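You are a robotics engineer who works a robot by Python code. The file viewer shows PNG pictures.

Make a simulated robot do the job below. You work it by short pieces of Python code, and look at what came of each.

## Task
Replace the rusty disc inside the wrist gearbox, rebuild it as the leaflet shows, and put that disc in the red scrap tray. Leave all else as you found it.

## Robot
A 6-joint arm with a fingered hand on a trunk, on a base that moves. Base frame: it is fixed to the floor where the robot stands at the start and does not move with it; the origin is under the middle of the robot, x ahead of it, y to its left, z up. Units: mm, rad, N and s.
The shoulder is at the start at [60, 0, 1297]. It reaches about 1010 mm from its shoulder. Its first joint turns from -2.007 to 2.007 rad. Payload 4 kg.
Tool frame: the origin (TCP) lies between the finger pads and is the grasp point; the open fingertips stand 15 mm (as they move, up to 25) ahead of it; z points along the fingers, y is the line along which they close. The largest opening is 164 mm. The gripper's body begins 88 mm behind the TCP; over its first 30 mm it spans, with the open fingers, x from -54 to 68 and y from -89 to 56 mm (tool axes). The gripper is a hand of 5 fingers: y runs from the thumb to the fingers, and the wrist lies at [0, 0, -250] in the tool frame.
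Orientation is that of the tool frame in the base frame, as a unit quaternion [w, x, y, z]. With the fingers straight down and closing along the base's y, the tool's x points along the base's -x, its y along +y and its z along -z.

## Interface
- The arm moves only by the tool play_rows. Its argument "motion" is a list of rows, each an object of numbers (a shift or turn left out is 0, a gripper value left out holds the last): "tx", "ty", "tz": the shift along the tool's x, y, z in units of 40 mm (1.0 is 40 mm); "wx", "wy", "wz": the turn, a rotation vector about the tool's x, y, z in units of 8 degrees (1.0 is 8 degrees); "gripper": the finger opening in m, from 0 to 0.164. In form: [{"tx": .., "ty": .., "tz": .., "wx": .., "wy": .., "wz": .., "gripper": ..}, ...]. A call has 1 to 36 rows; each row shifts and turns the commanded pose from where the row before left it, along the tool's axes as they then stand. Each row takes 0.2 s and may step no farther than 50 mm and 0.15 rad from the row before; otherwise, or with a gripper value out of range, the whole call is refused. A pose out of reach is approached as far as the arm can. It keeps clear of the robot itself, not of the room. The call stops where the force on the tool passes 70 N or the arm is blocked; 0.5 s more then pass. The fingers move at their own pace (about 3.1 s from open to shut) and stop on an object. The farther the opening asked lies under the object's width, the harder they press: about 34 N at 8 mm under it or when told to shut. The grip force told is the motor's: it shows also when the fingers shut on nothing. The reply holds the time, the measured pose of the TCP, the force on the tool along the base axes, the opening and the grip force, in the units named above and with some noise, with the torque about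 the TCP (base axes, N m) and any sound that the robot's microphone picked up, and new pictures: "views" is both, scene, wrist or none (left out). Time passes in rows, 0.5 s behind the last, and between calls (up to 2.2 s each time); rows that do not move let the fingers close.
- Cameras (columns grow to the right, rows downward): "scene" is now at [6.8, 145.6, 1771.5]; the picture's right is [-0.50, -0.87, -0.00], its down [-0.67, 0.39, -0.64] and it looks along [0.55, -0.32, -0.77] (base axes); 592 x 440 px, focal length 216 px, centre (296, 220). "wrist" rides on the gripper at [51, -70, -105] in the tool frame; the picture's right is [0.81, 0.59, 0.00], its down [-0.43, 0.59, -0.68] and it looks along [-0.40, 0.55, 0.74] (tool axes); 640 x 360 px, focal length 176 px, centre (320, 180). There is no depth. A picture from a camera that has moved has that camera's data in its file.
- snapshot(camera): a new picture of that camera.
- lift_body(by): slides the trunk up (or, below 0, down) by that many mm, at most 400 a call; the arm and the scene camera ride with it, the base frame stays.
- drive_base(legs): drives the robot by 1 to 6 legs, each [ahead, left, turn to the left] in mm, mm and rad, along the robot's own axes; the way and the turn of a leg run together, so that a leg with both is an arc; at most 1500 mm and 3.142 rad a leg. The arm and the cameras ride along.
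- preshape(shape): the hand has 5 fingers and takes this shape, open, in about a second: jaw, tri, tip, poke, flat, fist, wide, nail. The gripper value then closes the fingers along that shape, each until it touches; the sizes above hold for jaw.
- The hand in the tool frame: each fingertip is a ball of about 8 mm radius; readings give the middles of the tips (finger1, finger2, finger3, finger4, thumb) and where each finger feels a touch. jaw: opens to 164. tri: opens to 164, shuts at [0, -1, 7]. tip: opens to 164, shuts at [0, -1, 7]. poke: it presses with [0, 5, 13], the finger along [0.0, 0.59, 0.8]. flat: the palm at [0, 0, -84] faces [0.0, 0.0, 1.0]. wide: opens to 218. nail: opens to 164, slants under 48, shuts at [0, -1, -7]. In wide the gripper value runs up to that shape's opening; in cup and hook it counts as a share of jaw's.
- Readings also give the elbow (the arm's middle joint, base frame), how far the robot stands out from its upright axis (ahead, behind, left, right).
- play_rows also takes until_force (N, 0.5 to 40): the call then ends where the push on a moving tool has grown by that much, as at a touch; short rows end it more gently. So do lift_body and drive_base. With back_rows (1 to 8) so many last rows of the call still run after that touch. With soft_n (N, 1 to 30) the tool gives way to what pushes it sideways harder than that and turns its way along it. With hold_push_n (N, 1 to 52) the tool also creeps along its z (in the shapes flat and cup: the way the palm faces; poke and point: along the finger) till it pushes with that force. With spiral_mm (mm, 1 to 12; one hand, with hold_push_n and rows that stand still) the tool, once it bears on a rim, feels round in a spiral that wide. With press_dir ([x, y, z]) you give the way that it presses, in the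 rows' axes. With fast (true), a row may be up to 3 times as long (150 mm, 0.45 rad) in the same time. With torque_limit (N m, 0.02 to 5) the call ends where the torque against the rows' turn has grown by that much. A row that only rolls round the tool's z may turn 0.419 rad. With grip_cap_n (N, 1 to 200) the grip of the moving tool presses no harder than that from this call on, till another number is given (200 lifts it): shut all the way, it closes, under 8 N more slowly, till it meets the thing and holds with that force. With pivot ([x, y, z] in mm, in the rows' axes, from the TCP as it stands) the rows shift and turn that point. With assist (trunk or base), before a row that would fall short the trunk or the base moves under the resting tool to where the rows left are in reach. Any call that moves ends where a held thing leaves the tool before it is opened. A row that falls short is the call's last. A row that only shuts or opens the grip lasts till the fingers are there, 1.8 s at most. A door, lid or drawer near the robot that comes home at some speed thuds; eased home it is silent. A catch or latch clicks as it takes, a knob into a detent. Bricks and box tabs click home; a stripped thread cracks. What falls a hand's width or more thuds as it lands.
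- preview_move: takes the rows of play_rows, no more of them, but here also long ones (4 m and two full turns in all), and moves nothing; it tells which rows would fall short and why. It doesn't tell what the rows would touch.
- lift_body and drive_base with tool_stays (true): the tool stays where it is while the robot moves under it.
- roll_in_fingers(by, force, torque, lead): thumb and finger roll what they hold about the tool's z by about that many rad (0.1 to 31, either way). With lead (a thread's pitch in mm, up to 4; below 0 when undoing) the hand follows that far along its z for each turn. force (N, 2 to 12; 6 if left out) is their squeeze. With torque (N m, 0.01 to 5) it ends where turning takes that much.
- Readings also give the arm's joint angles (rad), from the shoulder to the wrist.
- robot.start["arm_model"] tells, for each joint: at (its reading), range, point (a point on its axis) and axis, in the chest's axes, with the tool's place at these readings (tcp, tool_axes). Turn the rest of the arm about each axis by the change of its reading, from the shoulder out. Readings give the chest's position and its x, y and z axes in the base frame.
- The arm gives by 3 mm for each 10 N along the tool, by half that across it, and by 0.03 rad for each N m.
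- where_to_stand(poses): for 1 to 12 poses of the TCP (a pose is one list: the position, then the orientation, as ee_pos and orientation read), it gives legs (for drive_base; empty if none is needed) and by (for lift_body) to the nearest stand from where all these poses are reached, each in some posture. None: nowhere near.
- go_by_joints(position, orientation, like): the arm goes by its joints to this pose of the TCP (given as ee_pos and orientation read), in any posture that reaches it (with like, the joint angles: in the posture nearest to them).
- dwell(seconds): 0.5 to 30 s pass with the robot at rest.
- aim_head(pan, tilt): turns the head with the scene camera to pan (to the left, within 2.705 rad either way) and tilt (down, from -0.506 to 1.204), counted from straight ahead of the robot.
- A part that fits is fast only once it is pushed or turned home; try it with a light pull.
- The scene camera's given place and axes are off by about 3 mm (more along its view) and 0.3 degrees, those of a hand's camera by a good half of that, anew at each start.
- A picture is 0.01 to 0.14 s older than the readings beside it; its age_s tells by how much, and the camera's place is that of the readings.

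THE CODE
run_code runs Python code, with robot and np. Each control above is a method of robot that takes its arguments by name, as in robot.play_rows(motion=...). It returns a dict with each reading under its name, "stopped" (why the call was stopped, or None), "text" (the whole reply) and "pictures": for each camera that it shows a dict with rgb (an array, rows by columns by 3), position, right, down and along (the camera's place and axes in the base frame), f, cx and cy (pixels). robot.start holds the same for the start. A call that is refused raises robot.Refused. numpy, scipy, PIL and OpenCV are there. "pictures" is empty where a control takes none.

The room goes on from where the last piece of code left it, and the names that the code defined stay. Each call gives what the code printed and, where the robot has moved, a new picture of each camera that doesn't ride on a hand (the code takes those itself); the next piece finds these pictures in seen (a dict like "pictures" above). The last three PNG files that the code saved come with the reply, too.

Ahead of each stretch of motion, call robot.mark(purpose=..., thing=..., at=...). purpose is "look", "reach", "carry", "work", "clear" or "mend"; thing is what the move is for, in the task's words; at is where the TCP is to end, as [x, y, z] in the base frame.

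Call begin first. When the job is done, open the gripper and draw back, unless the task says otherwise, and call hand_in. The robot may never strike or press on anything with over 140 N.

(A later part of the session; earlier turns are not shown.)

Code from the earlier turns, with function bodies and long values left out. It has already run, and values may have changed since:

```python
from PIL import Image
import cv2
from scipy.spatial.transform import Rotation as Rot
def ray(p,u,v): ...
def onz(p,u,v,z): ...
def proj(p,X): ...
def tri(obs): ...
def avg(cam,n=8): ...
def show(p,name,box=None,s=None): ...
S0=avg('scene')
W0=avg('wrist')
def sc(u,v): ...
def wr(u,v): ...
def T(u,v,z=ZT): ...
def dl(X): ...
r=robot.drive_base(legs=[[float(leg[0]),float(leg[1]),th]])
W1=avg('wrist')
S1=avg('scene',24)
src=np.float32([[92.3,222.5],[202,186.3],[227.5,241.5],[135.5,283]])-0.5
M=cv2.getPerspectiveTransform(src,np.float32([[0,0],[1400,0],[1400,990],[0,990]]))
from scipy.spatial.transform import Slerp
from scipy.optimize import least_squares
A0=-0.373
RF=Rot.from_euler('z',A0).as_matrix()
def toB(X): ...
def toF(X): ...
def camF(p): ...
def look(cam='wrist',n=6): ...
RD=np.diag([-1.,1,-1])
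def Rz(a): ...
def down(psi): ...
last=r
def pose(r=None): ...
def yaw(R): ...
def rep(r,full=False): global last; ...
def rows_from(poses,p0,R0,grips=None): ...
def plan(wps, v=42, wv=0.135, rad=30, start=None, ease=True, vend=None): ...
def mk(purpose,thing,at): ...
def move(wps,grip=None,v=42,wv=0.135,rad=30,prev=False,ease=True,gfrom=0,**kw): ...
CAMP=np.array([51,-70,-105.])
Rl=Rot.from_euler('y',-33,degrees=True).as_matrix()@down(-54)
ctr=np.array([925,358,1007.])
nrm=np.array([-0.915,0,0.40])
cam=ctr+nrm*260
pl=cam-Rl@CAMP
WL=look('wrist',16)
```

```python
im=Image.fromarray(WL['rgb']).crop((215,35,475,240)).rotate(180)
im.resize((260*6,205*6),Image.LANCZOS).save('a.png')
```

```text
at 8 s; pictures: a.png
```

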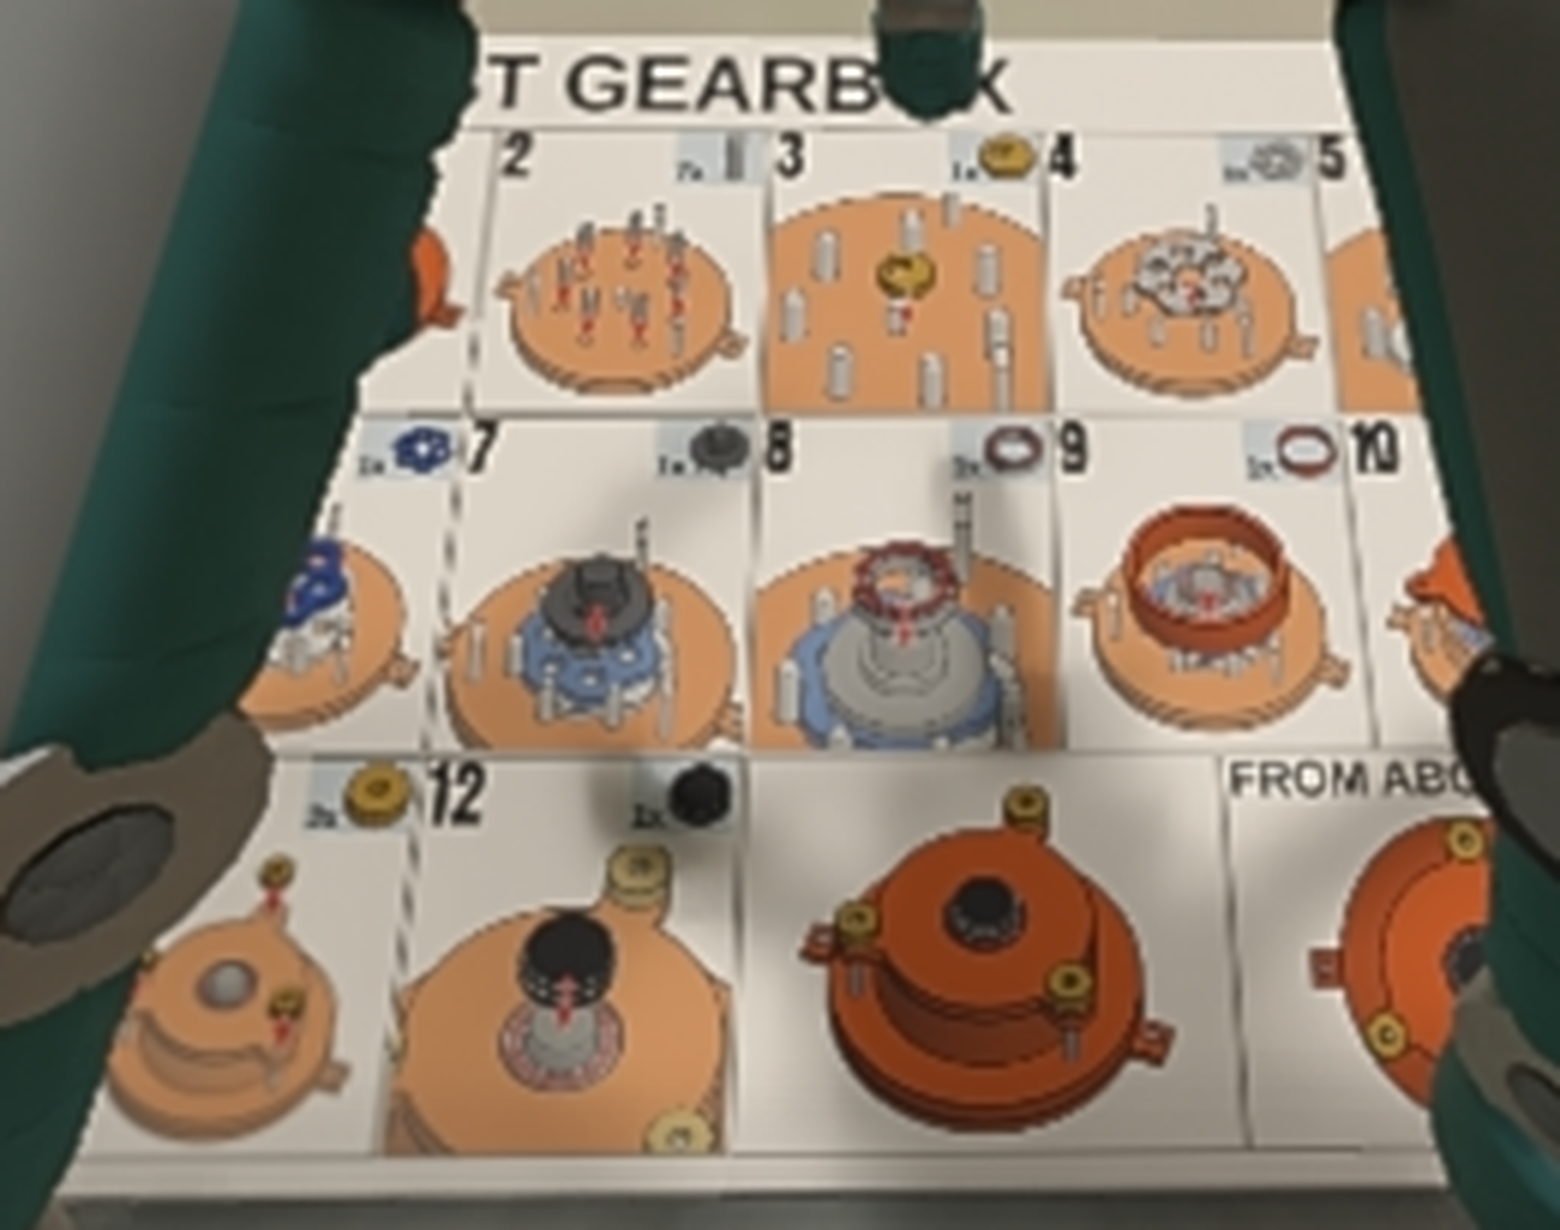

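```python
mk('reach','black cap of the wrist gearbox',[641,19,1030])
Rm=Rot.from_euler('y',-22,degrees=True).as_matrix()@down(-54)
move([([790,235,1075],Rm)],v=45)
WL2=look('wrist',16)
im=Image.fromarray(WL2['rgb']).crop((215,55,475,260)).rotate(180)
im.resize((260*6,205*6),Image.LANCZOS).save('a.png')
move([([641,19,1030],down(-54))],v=45)
G0=look('wrist',10)
show(G0,'b.png',s=2)
show(G0,'c.png',(220,0,460,200),6)
```

```text
t 9.9 p [ 790.1  234.9 1075. ] yaw -55.9 z [ 0.376  0.005 -0.927] F [-0.2 -0.3 -0.3] M [ 0.   -0.01 -0.01] w 163.4 gf 0.1 stop None
    joints allow a turn about the tool's z of: [2.793, -3.142]
t 11.9 p [ 639.5   17.8 1031.7] yaw -53.9 z [ 0.004  0.001 -1.   ] F [-0.6 -0.7  0.8] M [0.01 0.01 0.01] w 163.4 gf 0.0 stop None
    joints allow a turn about the tool's z of: [3.491, -2.269]
at 12 s; pictures: scene, a.png, b.png, c.png
```

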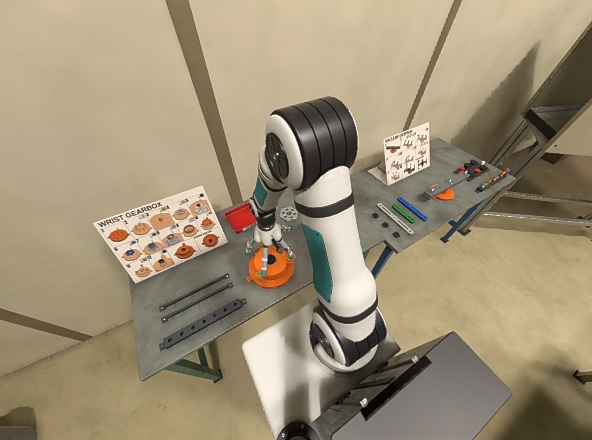

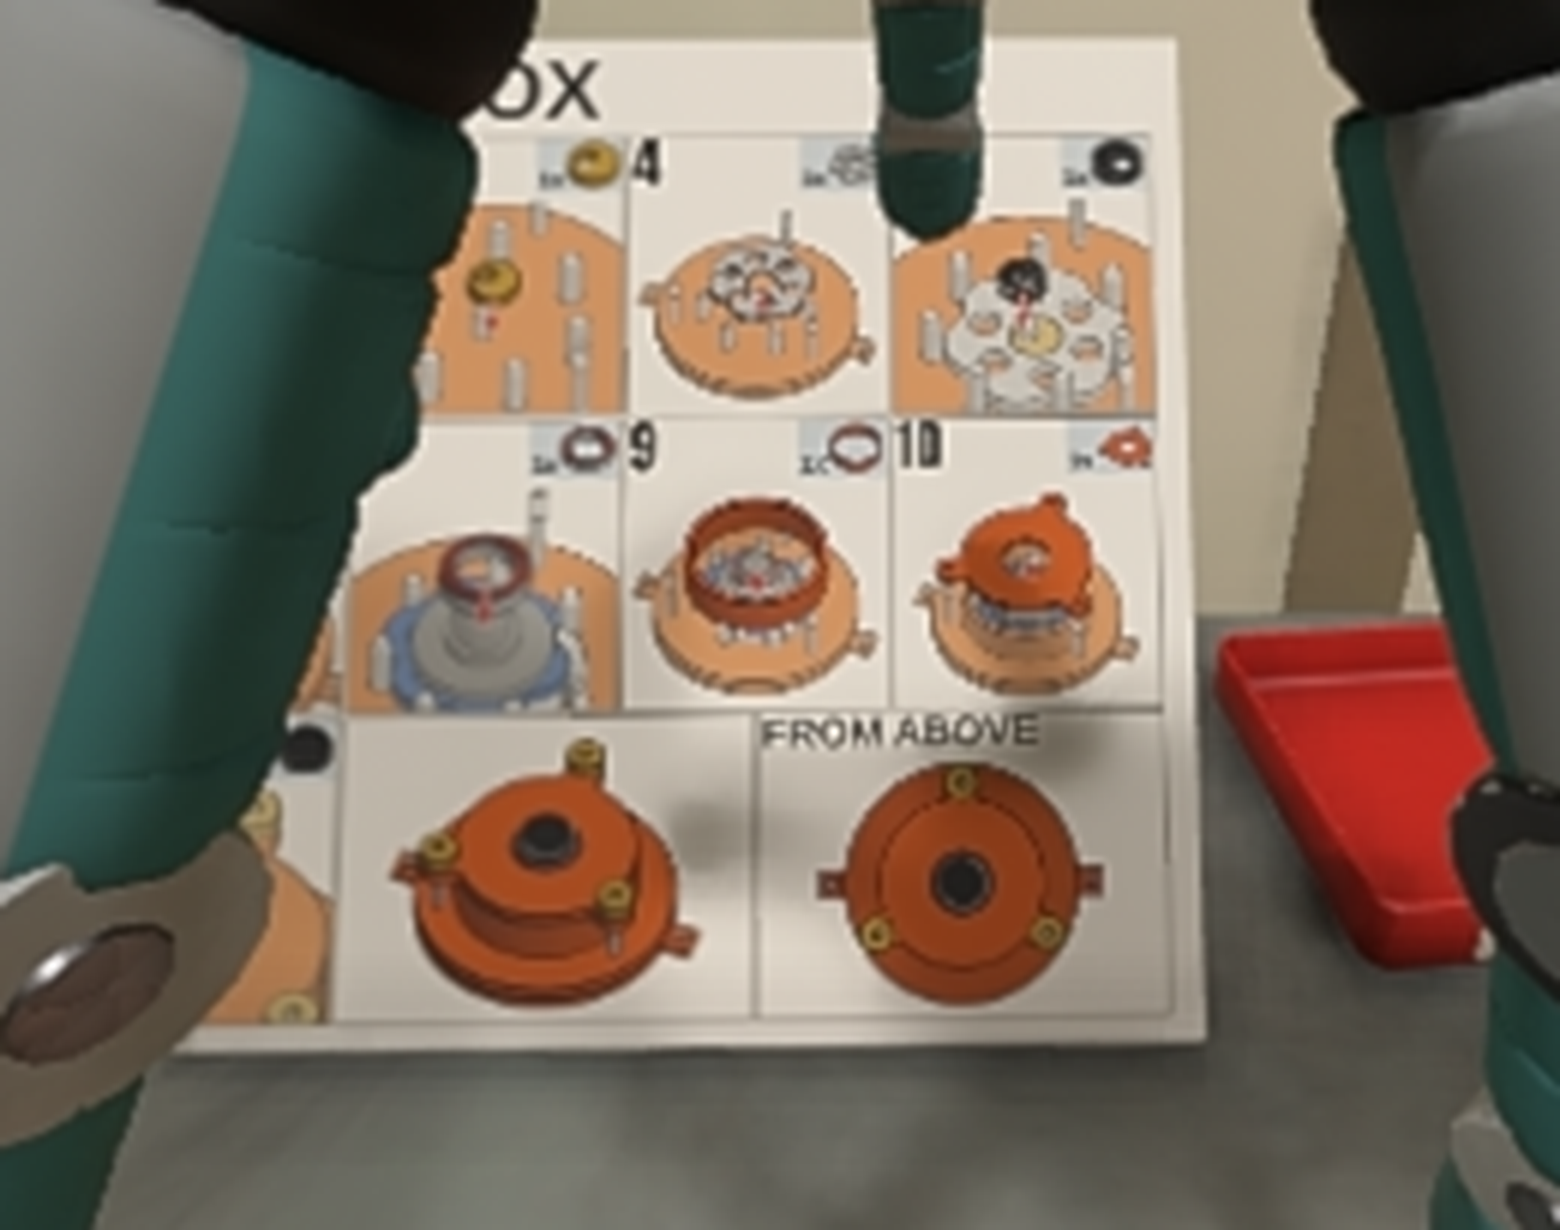

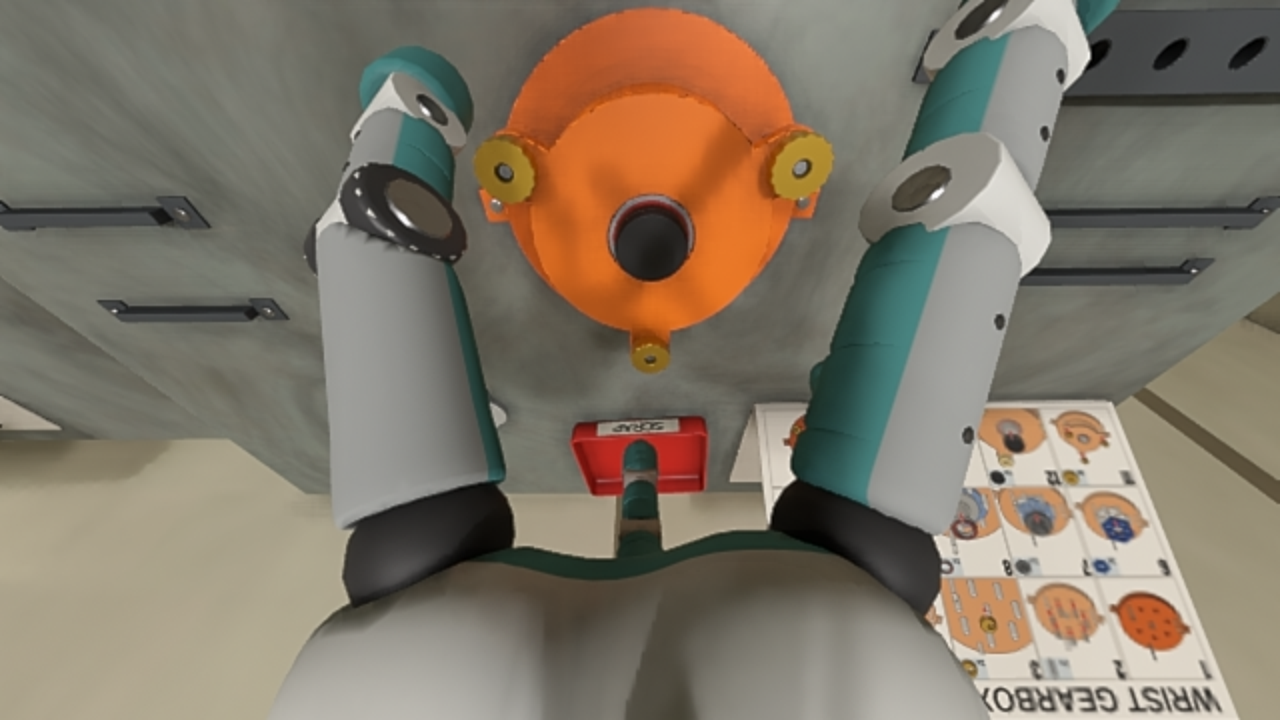

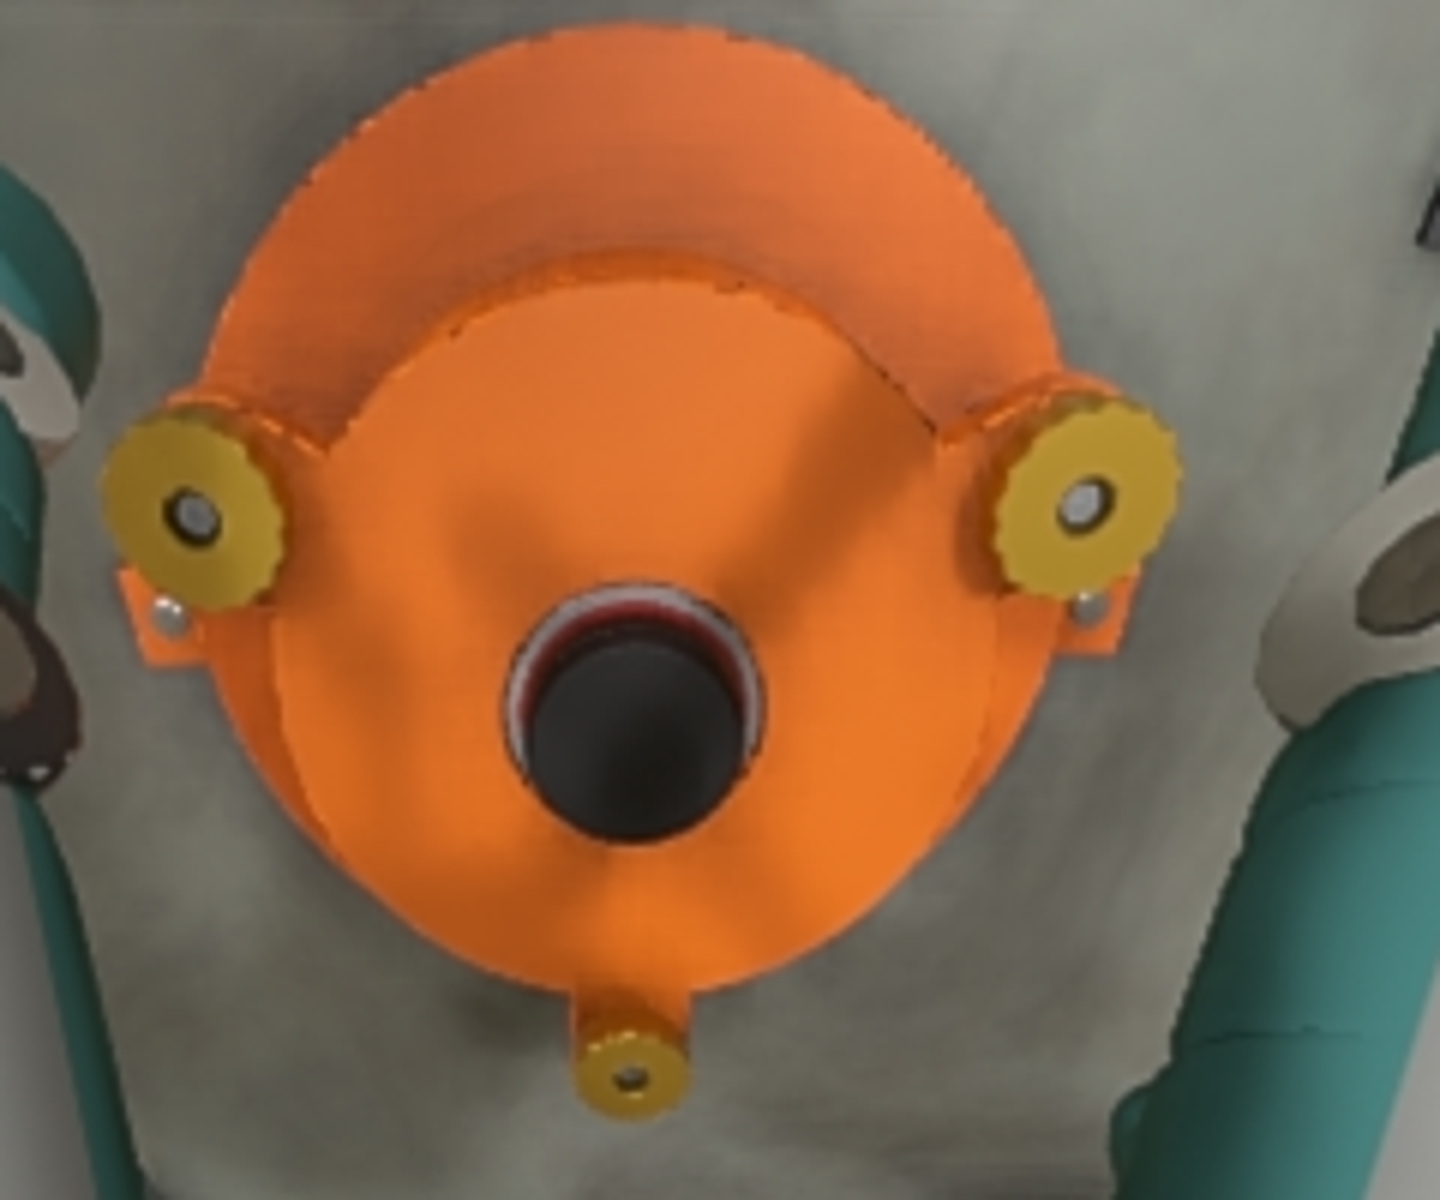

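```python
S0f,S1f,W0f,W1f=camF(S0),camF(S1),camF(W0),camF(W1)
def camR(p):
    M=np.array([p['right'],p['down'],p['along']]).T
    U,_,Vt=np.linalg.svd(M);return U@Vt
p_,R_=pose(robot.start)
print('mount0',R_.T@(W0f['position']-p_),R_.T@camR(W0f))
p_,R_=pose()
print('mountG',R_.T@(G0['position']-p_),R_.T@camR(G0))
sn=[robot.snapshot(camera='wrist') for i in range(4)]
print(sn[0]['text'],sn[0]['taken'])
for s_ in sn: print(s_['pictures']['wrist']['position'],s_['pictures']['wrist']['along'])
def g(u,v): return (G0,220+u/6,v/6)
def w0(u,v): return (W0f,u/2,v/2)
def w1(u,v): return (W1f,u/2,v/2)
def s0(u,v): return (S0f,260+u/10,160+v/10)
print('nutR',tri([g(192,515),w0(538,474),w1(690,510),s0(552,622)]))
print('nutL',tri([g(1087,503),w0(580,519),s0(256,657)]))
print('nutB',tri([g(631,1077),s0(363,450)]))
print('cap',tri([g(636,742),w0(535,499),w1(690,528),s0(391,580)]))
print('earR',tri([g(170,616),w0(509,419),s0(602,638)]))
print('earL',tri([g(1088,607),s0(176,697)]))
print('rail',tri([(G0,180/2,213/2),w1(540,381),s0(1035,578)]))
print('rail',tri([(G0,268/2,310/2),w0(309,290),s0(980,459)]))
```

```text
mount0 [  51.6  -69.4 -106. ] [[ 8.08982420e-01 -4.31582142e-01 -3.99104371e-01]
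 [ 5.87832755e-01  5.94308108e-01  5.48862938e-01]
 [ 3.11520748e-04 -6.78627090e-01  7.34482931e-01]]
mountG [  50.1583094   -71.34361267 -105.58580837] [[ 0.80839143 -0.43209564 -0.39974574]
 [ 0.58864194  0.59569254  0.54648977]
 [ 0.00198971 -0.67708475  0.73590236]]
taken 
[ 519.8 -186.  1136.9] [ 0.6333 -0.2486 -0.7329]
[ 519.8 -186.  1136.9] [ 0.6333 -0.2486 -0.7329]
[ 519.8 -186.  1136.9] [ 0.6333 -0.2486 -0.7329]
[ 519.8 -186.  1136.9] [ 0.6333 -0.2486 -0.7329]
nutR (array([600.92405618, -54.03947436, 941.71831706]), [array([-1.7, -2.3]), array([-0.8,  0.2]), array([ 0.1, -0.3]), array([-0.4, -0.1])])
nutL (array([598.96585531,  93.64152444, 942.36824752]), [array([-3. , -2.2]), array([-0.7,  0.7]), array([-0.6,  0.2])])
nutB (array([702.6036092 ,  22.56112616, 971.74455182]), [array([-0., -1.]), array([-0. , -0.2])])
cap (array([643.56304958,  20.41303331, 935.94234687]), [array([-2.3, -1.9]), array([-0.8,  0.1]), array([0.2, 0.2]), array([-0.6,  0. ])])
earR (array([642.80391569, -92.93331564, 869.56428023]), [array([-2.5, -1.3]), array([-0.3, -0.3]), array([-0.8, -0.1])])
earL (array([640.0419621 , 132.73570911, 869.18335663]), [array([-1.1, -1.7]), array([-0.4, -0.4])])
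rail (array([ 650.97640881, -338.58826746,  863.68471016]), [array([-2.6, -1. ]), array([-0.8, -0.2]), array([-0.6,  0.1])])
rail (array([ 740.40022316, -335.79541163,  864.89198315]), [array([-2.6, -0.3]), array([-1.1, -1.1]), array([-0.9,  0.1])])
at 12 s; pictures: none, as the robot has not moved
```

```python
MP=np.array([51.4,-69.7,-105.6]);
def toolof(p):
    R=camR(p)@MR.T; return p['position']-R@MP,R
MR=down(-54).T@camR(G0)
MR0=pose(robot.start)[1].T@camR(W0f); MR=MR0
print(toolof(G0)[0],yaw(toolof(G0)[1]),toolof(G0)[1][:,2])
print(toolof(WL2)[0],toolof(WL)[0],toolof(W1f)[0],toolof(W0f)[0],pose(robot.start)[0])
mk('reach','black cap of the wrist gearbox',[642,19,978])
r=move([([642,19,978],down(-95))],grip=80,v=20,wv=0.11)
print(r['fingertips'])
G1=look('wrist',10)
print(toolof(G1)[0],yaw(toolof(G1)[1]))
show(G1,'b.png',s=2)
show(G1,'c.png',(220,0,460,200),6)
```

```text
[ 638.68187964   15.52654526 1031.50030247] -53.98430018215904 [ 2.30322620e-03 -8.80221739e-04 -9.99996960e-01]
[ 789.16607726  231.57535524 1075.95603372] [ 815.67006459  357.90003629 1069.46818881] [ 402.62703748 -457.43760365 1074.69515439] [ 381.89887017 -350.53533769 1076.        ] [ 382.19444106 -350.74182702 1075.6       ]
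t 14.3 p [641.6  17.7 974.1] yaw -95.0 z [-0.01  -0.003 -1.   ] F [-0.4 -0.3  0.4] M [-0.02  0.    0.01] w 78.3 gf 0.0 stop None
    joints allow a turn about the tool's z of: [2.793, -3.142]
[[111.7, -34.4, -9.1], [28.5, 37.6, 6.5], [-28.3, 37.4, 7.2], [-110.5, -34.8, -8.9], [-0.3, -47.4, 6.8]]
[639.9852002   16.27302815 974.94828978] -95.10304316412221
at 14 s; pictures: scene, b.png, c.png
```

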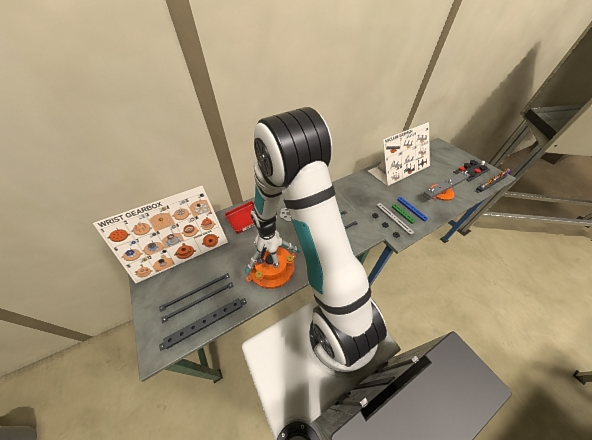

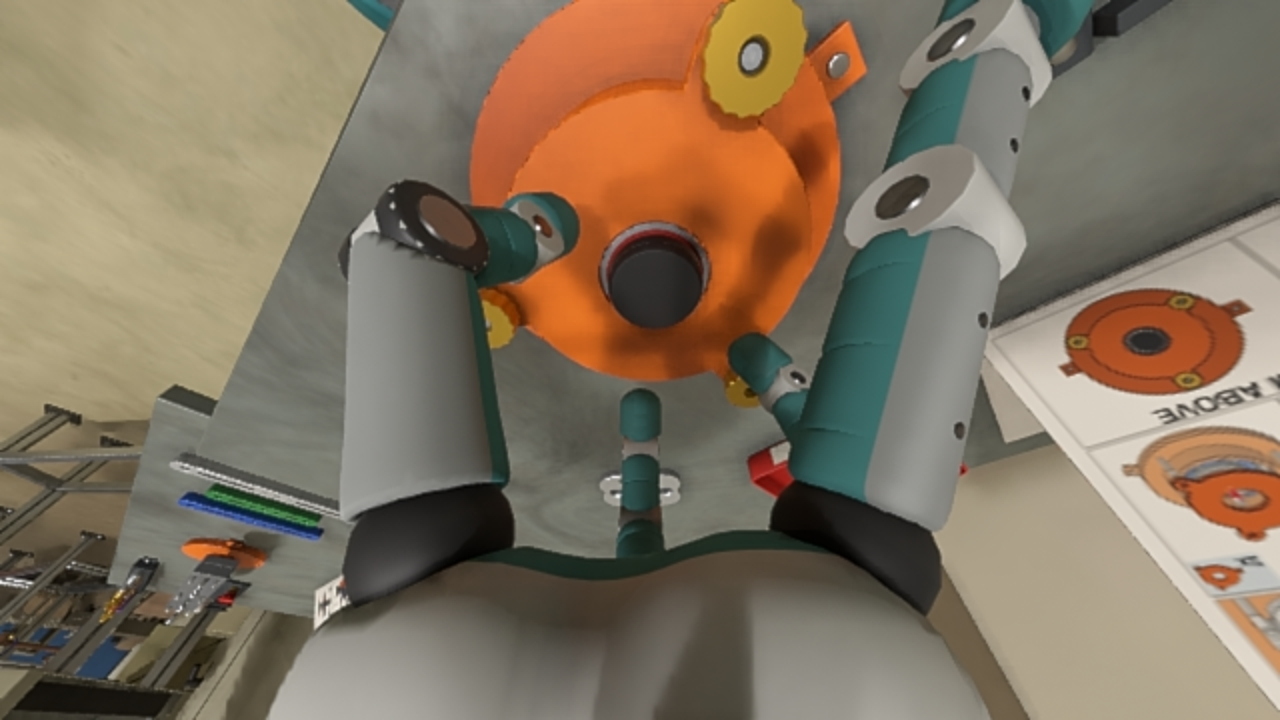

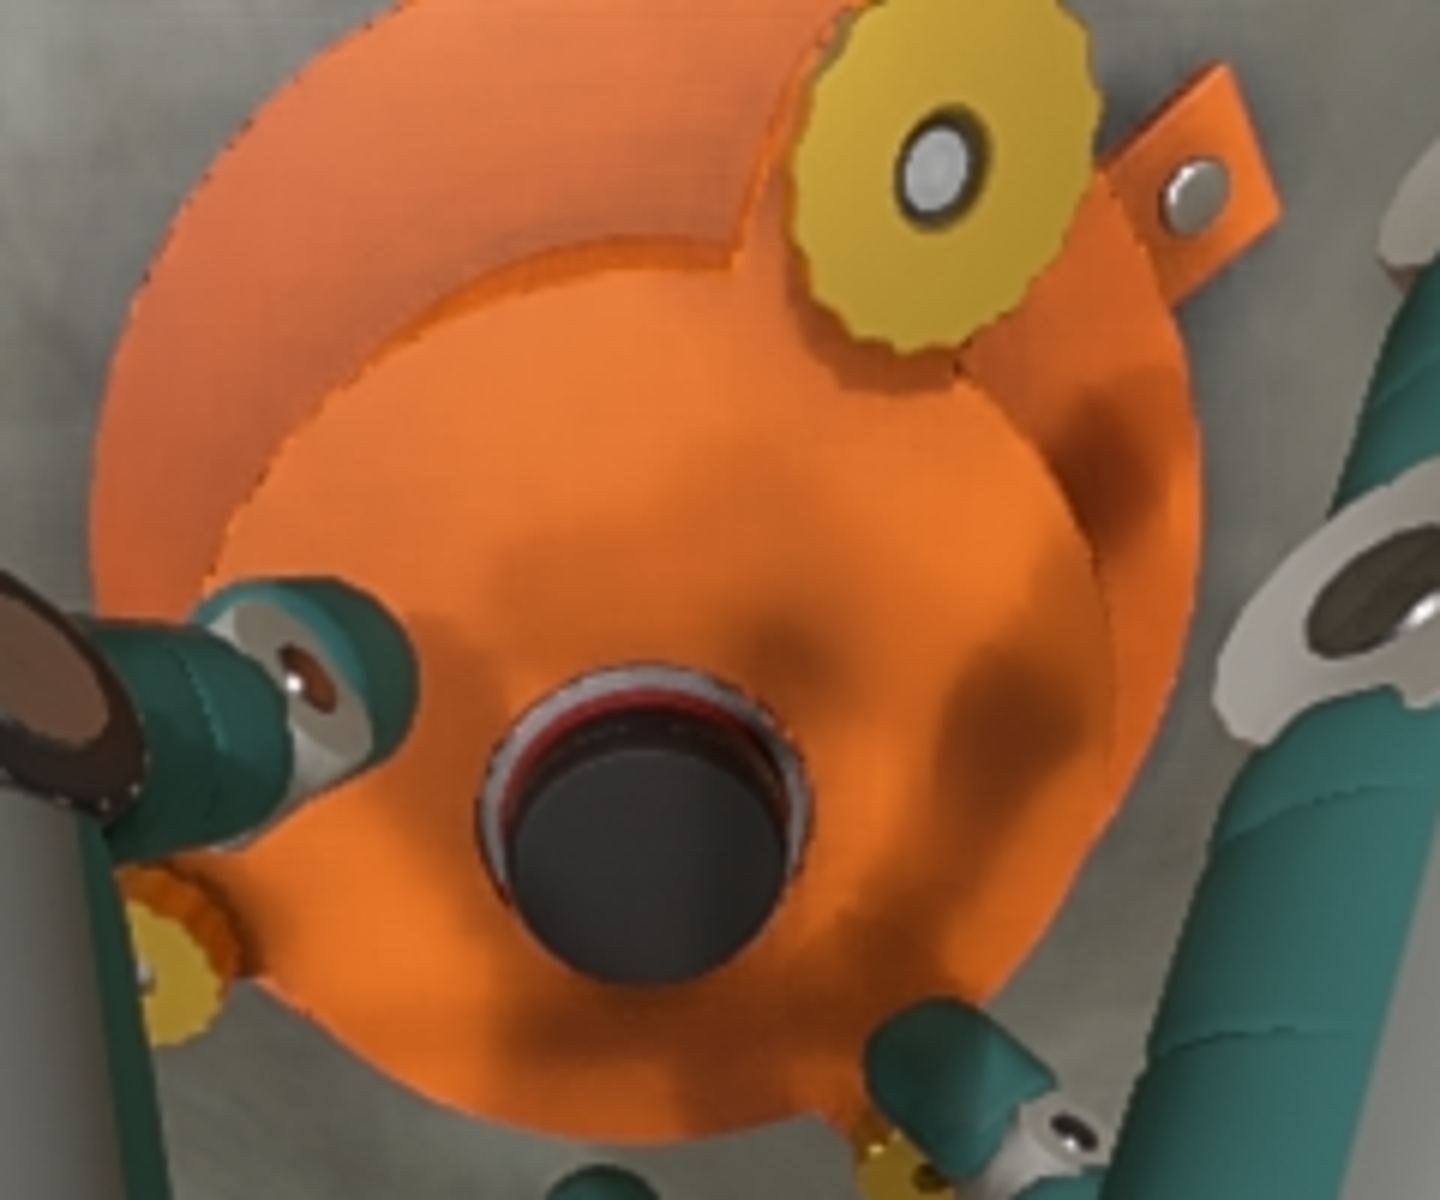

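```python
print(last['joint angles'] if 'joint angles' in last else last.keys())
for i in range(3):
    r=rep(robot.dwell(seconds=0.5))
    q=camF(robot.snapshot(camera='wrist')['pictures']['wrist'])
    p_,R_=pose(r)
    print('  cam',q['position'].round(2),toolof(q)[0].round(2),toolof(q)[1][:,2].round(4),(R_.T@(q['position']-p_)).round(2))
print(r['text'])
```

```text
[-0.021, 0.529, 0.0, 2.203, -0.005, 0.419, 0.115]
t 14.8 p [641.5  18.  974.2] yaw -95.0 z [-0.01  -0.003 -1.   ] F [-0.9 -0.1  0. ] M [ 0.03 -0.03  0.03] w 79.3 gf 0.1 stop None
    mean force: [0.1, -0.07, 0.2]
  cam [ 576.04   74.   1081.2 ] [639.88  16.45 975.07] [-0.0099 -0.0018 -0.9999] [  49.68  -71.06 -106.52]
t 15.3 p [641.5  18.  974.2] yaw -95.0 z [-0.01  -0.003 -1.   ] F [ 0.2 -0.2  0.1] M [ 0.02 -0.03  0.02] w 79.3 gf 0.0 stop None
    mean force: [-0.05, -0.07, 0.23]
  cam [ 576.04   74.   1081.2 ] [639.89  16.46 975.07] [-0.0098 -0.0018 -1.    ] [  49.68  -71.06 -106.52]
t 15.8 p [641.5  18.  974.2] yaw -95.0 z [-0.01  -0.003 -1.   ] F [ 0.5 -0.1 -0.1] M [ 0.04 -0.01  0.01] w 79.3 gf 0.0 stop None
    mean force: [-0.37, -0.01, 0.0]
  cam [ 576.04   74.   1081.2 ] [639.88  16.46 975.07] [-0.0099 -0.0018 -0.9999] [  49.68  -71.06 -106.52]
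time_s: 15.8
ee_pos: [603.9, -217.0, 974.2]
orientation: [-0.003, 0.85, 0.527, -0.004]
force: [0.4, -0.3, -0.1]
mean force: [-0.37, -0.01, 0.0]
moment: [0.03, -0.02, 0.01]
grip_width: 79.3
finger_force: 0.0
shape: tip
fingertips: [[113.4, -37.0, -10.6], [28.5, 37.6, 6.5], [-28.8, 38.1, 6.5], [-113.2, -36.8, -11.0], [-0.3, -47.4, 6.8]]
joint angles: [-0.021, 0.529, 0.0, 2.203, -0.005, 0.419, 0.115]
elbow: [418.8, -150.6, 1583.6]
trunk travel left (down, up): [-825.0, 165.0]
robot x, y, heading: [164.9, -54.9, -0.381]
stands out: [543.0, 344.0, 311.0, 316.0]
chest position: [167.9, -53.4, 1296.9]
chest axes: [[0.9312, -0.3644, -0.0013], [0.3644, 0.9312, -0.0009], [0.0016, 0.0003, 1.0]]
head pan, tilt: [-0.525, 0.881]
at 16 s; pictures: scene
```

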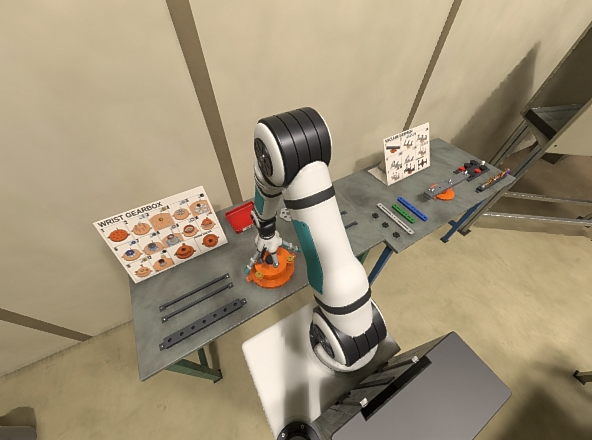

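```python
from scipy.ndimage import map_coordinates, gaussian_filter1d
from PIL import ImageDraw
def samp(p,uv,order=3):
    uv=np.asarray(uv)
    return np.stack([map_coordinates(p['rgb'][...,c].astype(float),[uv[...,1]-.5,uv[...,0]-.5],order=order,mode='constant') for c in range(3)],-1)
def ortho(p,c,z,half=60,s=8,circ=(),pts=(),gain=1,gamma=1,grid=10):
    # top view: up = +d, left = +l
    n=int(2*half*s);a=(np.arange(n)+.5)/s-half
    L,D=np.meshgrid(c[1]-a,c[0]-a)
    uv=proj(p,np.stack([D,L,np.full_like(D,z)],-1))
    img=cv2.remap(p['rgb'],(uv[...,0]-.5).astype(np.float32),(uv[...,1]-.5).astype(np.float32),cv2.INTER_CUBIC)
    img=np.clip(255*(img/255.*gain)**gamma,0,255).astype(np.uint8)
    im=Image.fromarray(img);dr=ImageDraw.Draw(im)
    def px(d,l): return ((c[1]-l+half)*s,(c[0]-d+half)*s)
    if grid:
        for d in range(int(np.ceil((c[0]-half)/grid)*grid),int(c[0]+half)+1,grid):
            y=px(d,0)[1];dr.line([0,y,8,y],fill='white');dr.text((10,y-5),str(d),fill='white')
            for l in range(int(np.ceil((c[1]-half)/grid)*grid),int(c[1]+half)+1,grid):
                x=px(0,l)[0];dr.ellipse([x-1,y-1,x+1,y+1],fill='cyan')
        for l in range(int(np.ceil((c[1]-half)/grid)*grid),int(c[1]+half)+1,grid):
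            x=px(0,l)[0];dr.line([x,0,x,8],fill='white');dr.text((x-8,10),str(l),fill='white')
    for d,l,rr in circ:
        x,y=px(d,l);dr.ellipse([x-rr*s,y-rr*s,x+rr*s,y+rr*s],outline='lime')
    for d,l in pts:
        x,y=px(d,l);dr.line([x-6,y,x+6,y],fill='magenta');dr.line([x,y-6,x,y+6],fill='magenta')
    return im
def side(ims,name):
    W=sum(i.width for i in ims);H=max(i.height for i in ims);o=Image.new('RGB',(W,H));x=0
    for i in ims:o.paste(i,(x,0));x+=i.width
    o.save(name)
def edges(p,c,r,angs,w=2.5,minc=6,sign=None):
    # returns pixel edge points near the circle (c xyz, r), searched +-w mm along the radius
    out=[];t=np.linspace(-w,w,41)
    a=np.radians(np.asarray(angs,float))
    X=np.array(c,float)+np.stack([np.cos(a),np.sin(a),0*a],-1)[:,None,:]*(r+t)[None,:,None]
    uv=proj(p,X);col=samp(p,uv)
    gr=gaussian_filter1d(col,1.5,axis=1,order=1,mode='nearest')
    m=np.linalg.norm(gr,axis=-1) if sign is None else gr@np.array(sign,float)
    for i in range(len(a)):
        k=int(np.argmax(m[i]))
        if k in(0,40) or m[i,k]*40/(2*w)<minc: continue
        dk=0.5*(m[i,k-1]-m[i,k+1])/(m[i,k-1]-2*m[i,k]+m[i,k+1])
        q=uv[i,k]+dk*(uv[i,k+1]-uv[i,k-1])/2
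        if 1<q[0]<p['rgb'].shape[1]-1 and 1<q[1]<p['rgb'].shape[0]-1: out.append(q)
    return np.array(out)
def back(p,uv,z):
    uv=np.asarray(uv,float)
    d=np.array(p['along'])+np.outer((uv[:,0]-p['cx'])/p['f'],p['right'])+np.outer((uv[:,1]-p['cy'])/p['f'],p['down'])
    return p['position']+d*((z-p['position'][2])/d[:,2])[:,None]
def fitc(p,c,r,angs=range(0,360,5),w=2.5,fixr=False,it=2,vb=True,**kw):
    c=np.array(c,float)
    for i in range(it):
        E=edges(p,c,r,list(angs),w if i==0 else min(w,1.8),**kw);X=back(p,E,c[2])
        f=lambda x:np.hypot(X[:,0]-x[0],X[:,1]-x[1])-(r if fixr else x[2])
        o=least_squares(f,[c[0],c[1],r],loss='cauchy',f_scale=0.25)
        c[:2]=o.x[:2]; r=r if fixr else o.x[2]
    if vb: print('circle',c.round(2),'r %.2f'%r,'n',len(E),'med res %.2f'%np.median(abs(o.fun)),'inl',int((abs(o.fun)<.5).sum()))
    return c,r,E
G1=look('wrist',12)
side([ortho(G0,(641,19),930,105,3.5),ortho(G1,(641,19),930,105,3.5)],'a.png')
side([ortho(G0,(641,19),939,35,10,gamma=.6),ortho(G1,(641,19),939,35,10,gamma=.6)],'b.png')
```

```text
at 16 s; pictures: a.png, b.png
```

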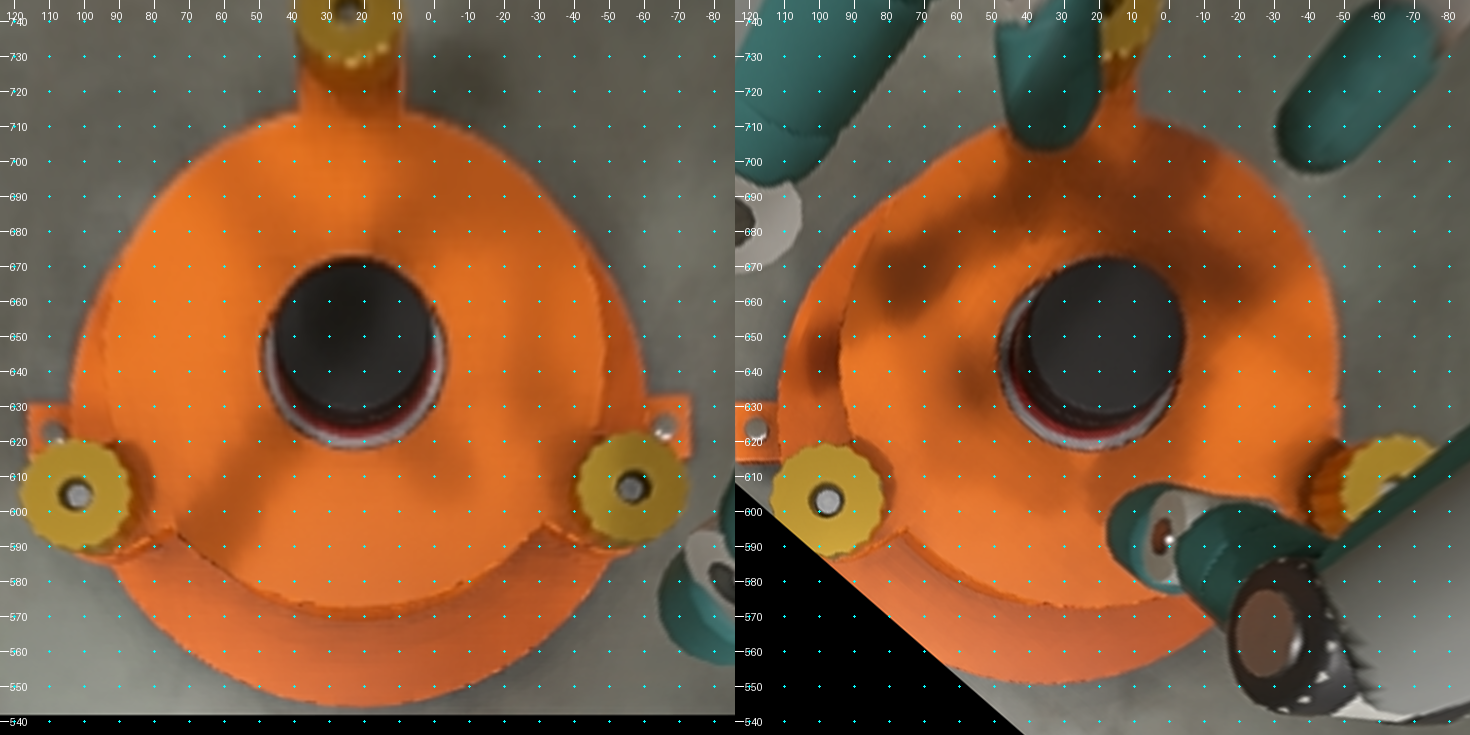

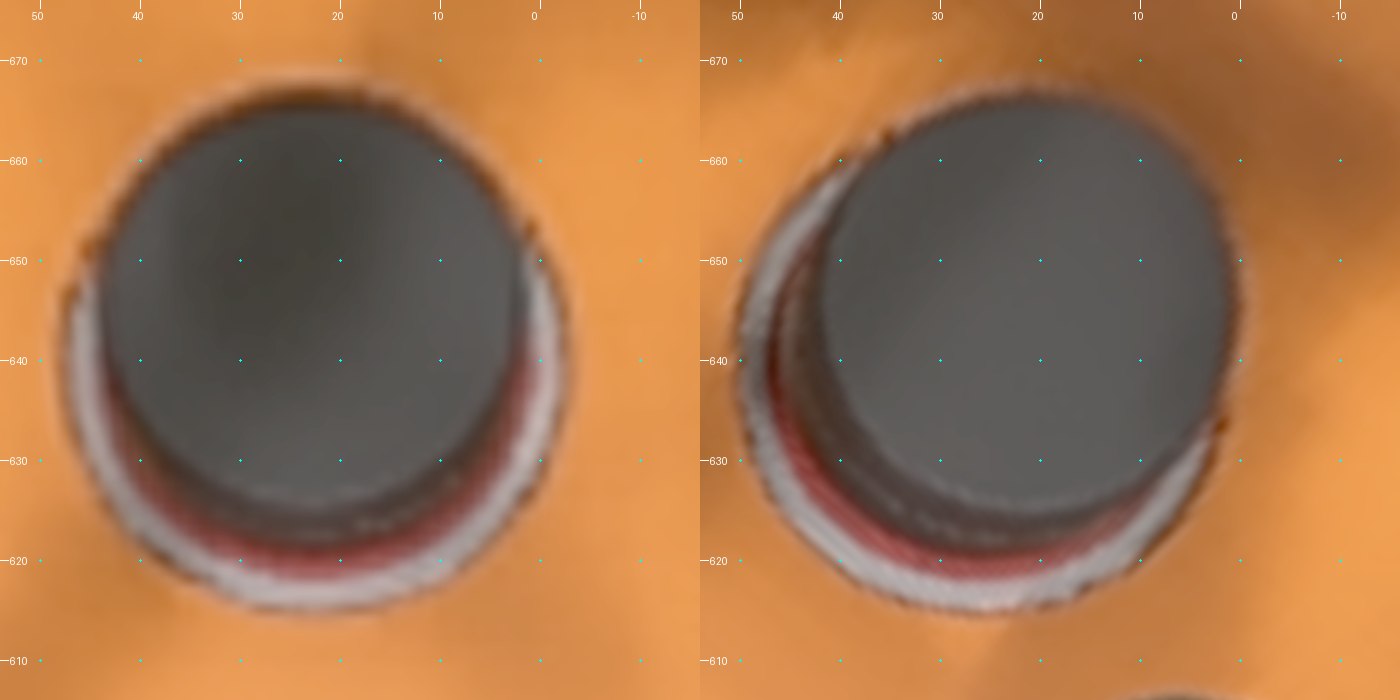

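```python
def overlay_tips(p,r,name,box=(200,0,480,240),s=5):
    p_,R_=pose(r)
    im=Image.fromarray(p['rgb']).crop(box).resize(((box[2]-box[0])*s,(box[3]-box[1])*s),Image.BICUBIC);dr=ImageDraw.Draw(im)
    for t in r['fingertips']:
        X=p_+R_@np.array(t);d=X-p['position'];dist=np.linalg.norm(d);d/=dist
        a=np.cross(d,[0,0,1.]);a/=np.linalg.norm(a);b=np.cross(d,a)
        C=np.array([X+8*(a*np.cos(u)+b*np.sin(u)) for u in np.linspace(0,6.283,60)])
        uv=(proj(p,C)-box[:2])*s;dr.line([tuple(x) for x in uv],fill='red')
    im.save(name)
overlay_tips(G1,last,'a.png')
for G,an in((G0,list(range(-50,-14,4))+list(range(14,100,4))+list(range(260,310,4))),(G1,list(range(-75,-15,3))+list(range(50,105,3)))):
    fitc(G,(643.5,22.5,930),71,an+list(range(140,190,4)))
    fitc(G,(643.5,22.5,930),26.5,range(80,270,4),w=1.2,sign=(1,0,-1))
    fitc(G,(643.5,22.5,943.5),20.5,range(-120,70,4),w=1.8)
    fitc(G,(601.5,96,942),14.5,range(0,360,5),w=2.5)
```

```text
circle [644.2   22.88 930.  ] r 71.78 n 56 med res 0.22 inl 47
circle [643.97  22.73 930.  ] r 26.51 n 48 med res 0.06 inl 48
circle [643.08  22.6  943.5 ] r 21.76 n 48 med res 0.17 inl 39
circle [601.93  97.46 942.  ] r 14.68 n 72 med res 0.27 inl 57
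circle [643.68  23.15 930.  ] r 70.90 n 52 med res 0.23 inl 39
circle [643.28  22.66 930.  ] r 26.33 n 48 med res 0.11 inl 48
circle [643.38  22.97 943.5 ] r 20.85 n 48 med res 0.16 inl 42
circle [601.06  95.88 942.  ] r 14.53 n 55 med res 0.24 inl 52
at 16 s; pictures: a.png
```

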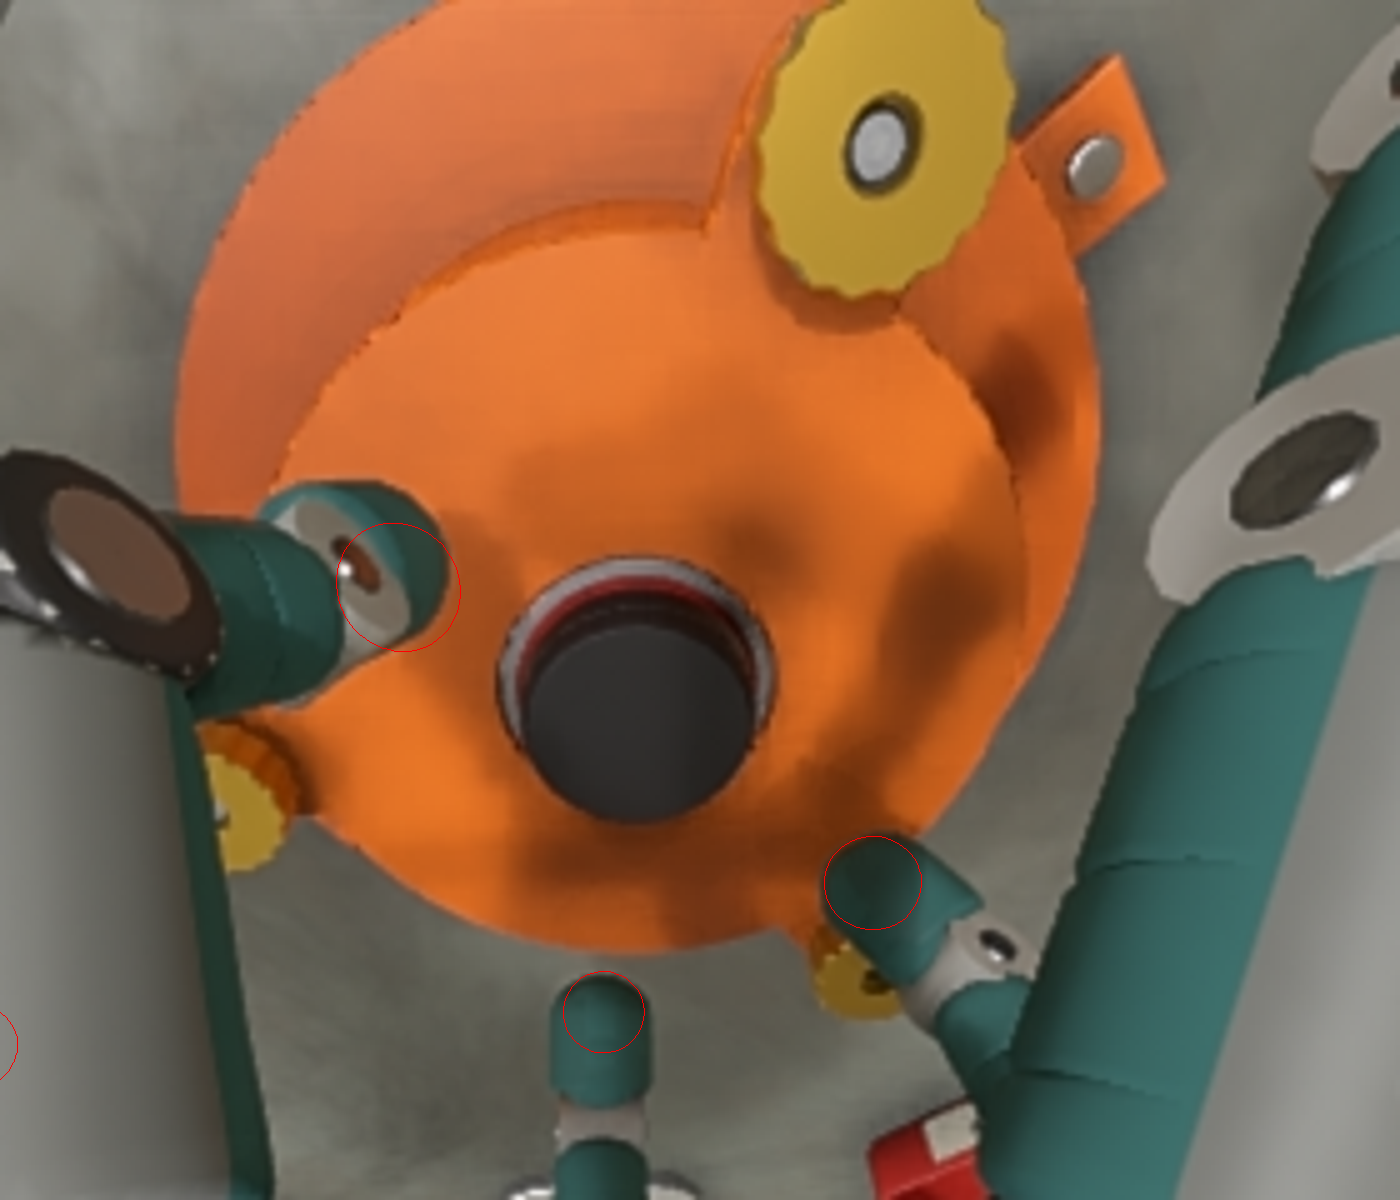

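```python
C=np.array([644,23.3])
def tips(r=None):
    r=r or last;p,R=pose(r);return np.array([p+R@np.array(t) for t in r['fingertips']])
def tipc(r=None):
    T=tips(r)[[1,2,4]]
    A=2*(T[1:,:2]-T[0,:2]);b=(T[1:,:2]**2).sum(1)-(T[0,:2]**2).sum();c=np.linalg.solve(A,b)
    print('  tips centre',c.round(2),'dia %.1f'%(2*np.linalg.norm(T[0,:2]-c)-16),'z',T[:,2].round(1));return c
mk('reach','black cap of the wrist gearbox',[*C,947])
r=move([([*C,960],down(-92)),([*C,947.5],None)],grip=58,v=10,until_force=4)
tipc()
G2=look('wrist',6);show(G2,'c.png',(220,20,460,220),5)
```

```text
t 17.5 p [644.6  25.1 948.5] yaw -92.3 z [ 0.007 -0.    -1.   ] F [-0.5 -0.9  0.3] M [-0.    0.03  0.01] w 57.0 gf 0.1 stop None
    joints allow a turn about the tool's z of: [2.967, -2.967]
  tips centre [644.68  25.2 ] dia 57.9 z [941.5 942.1 940.9]
at 17 s; pictures: scene, c.png
```

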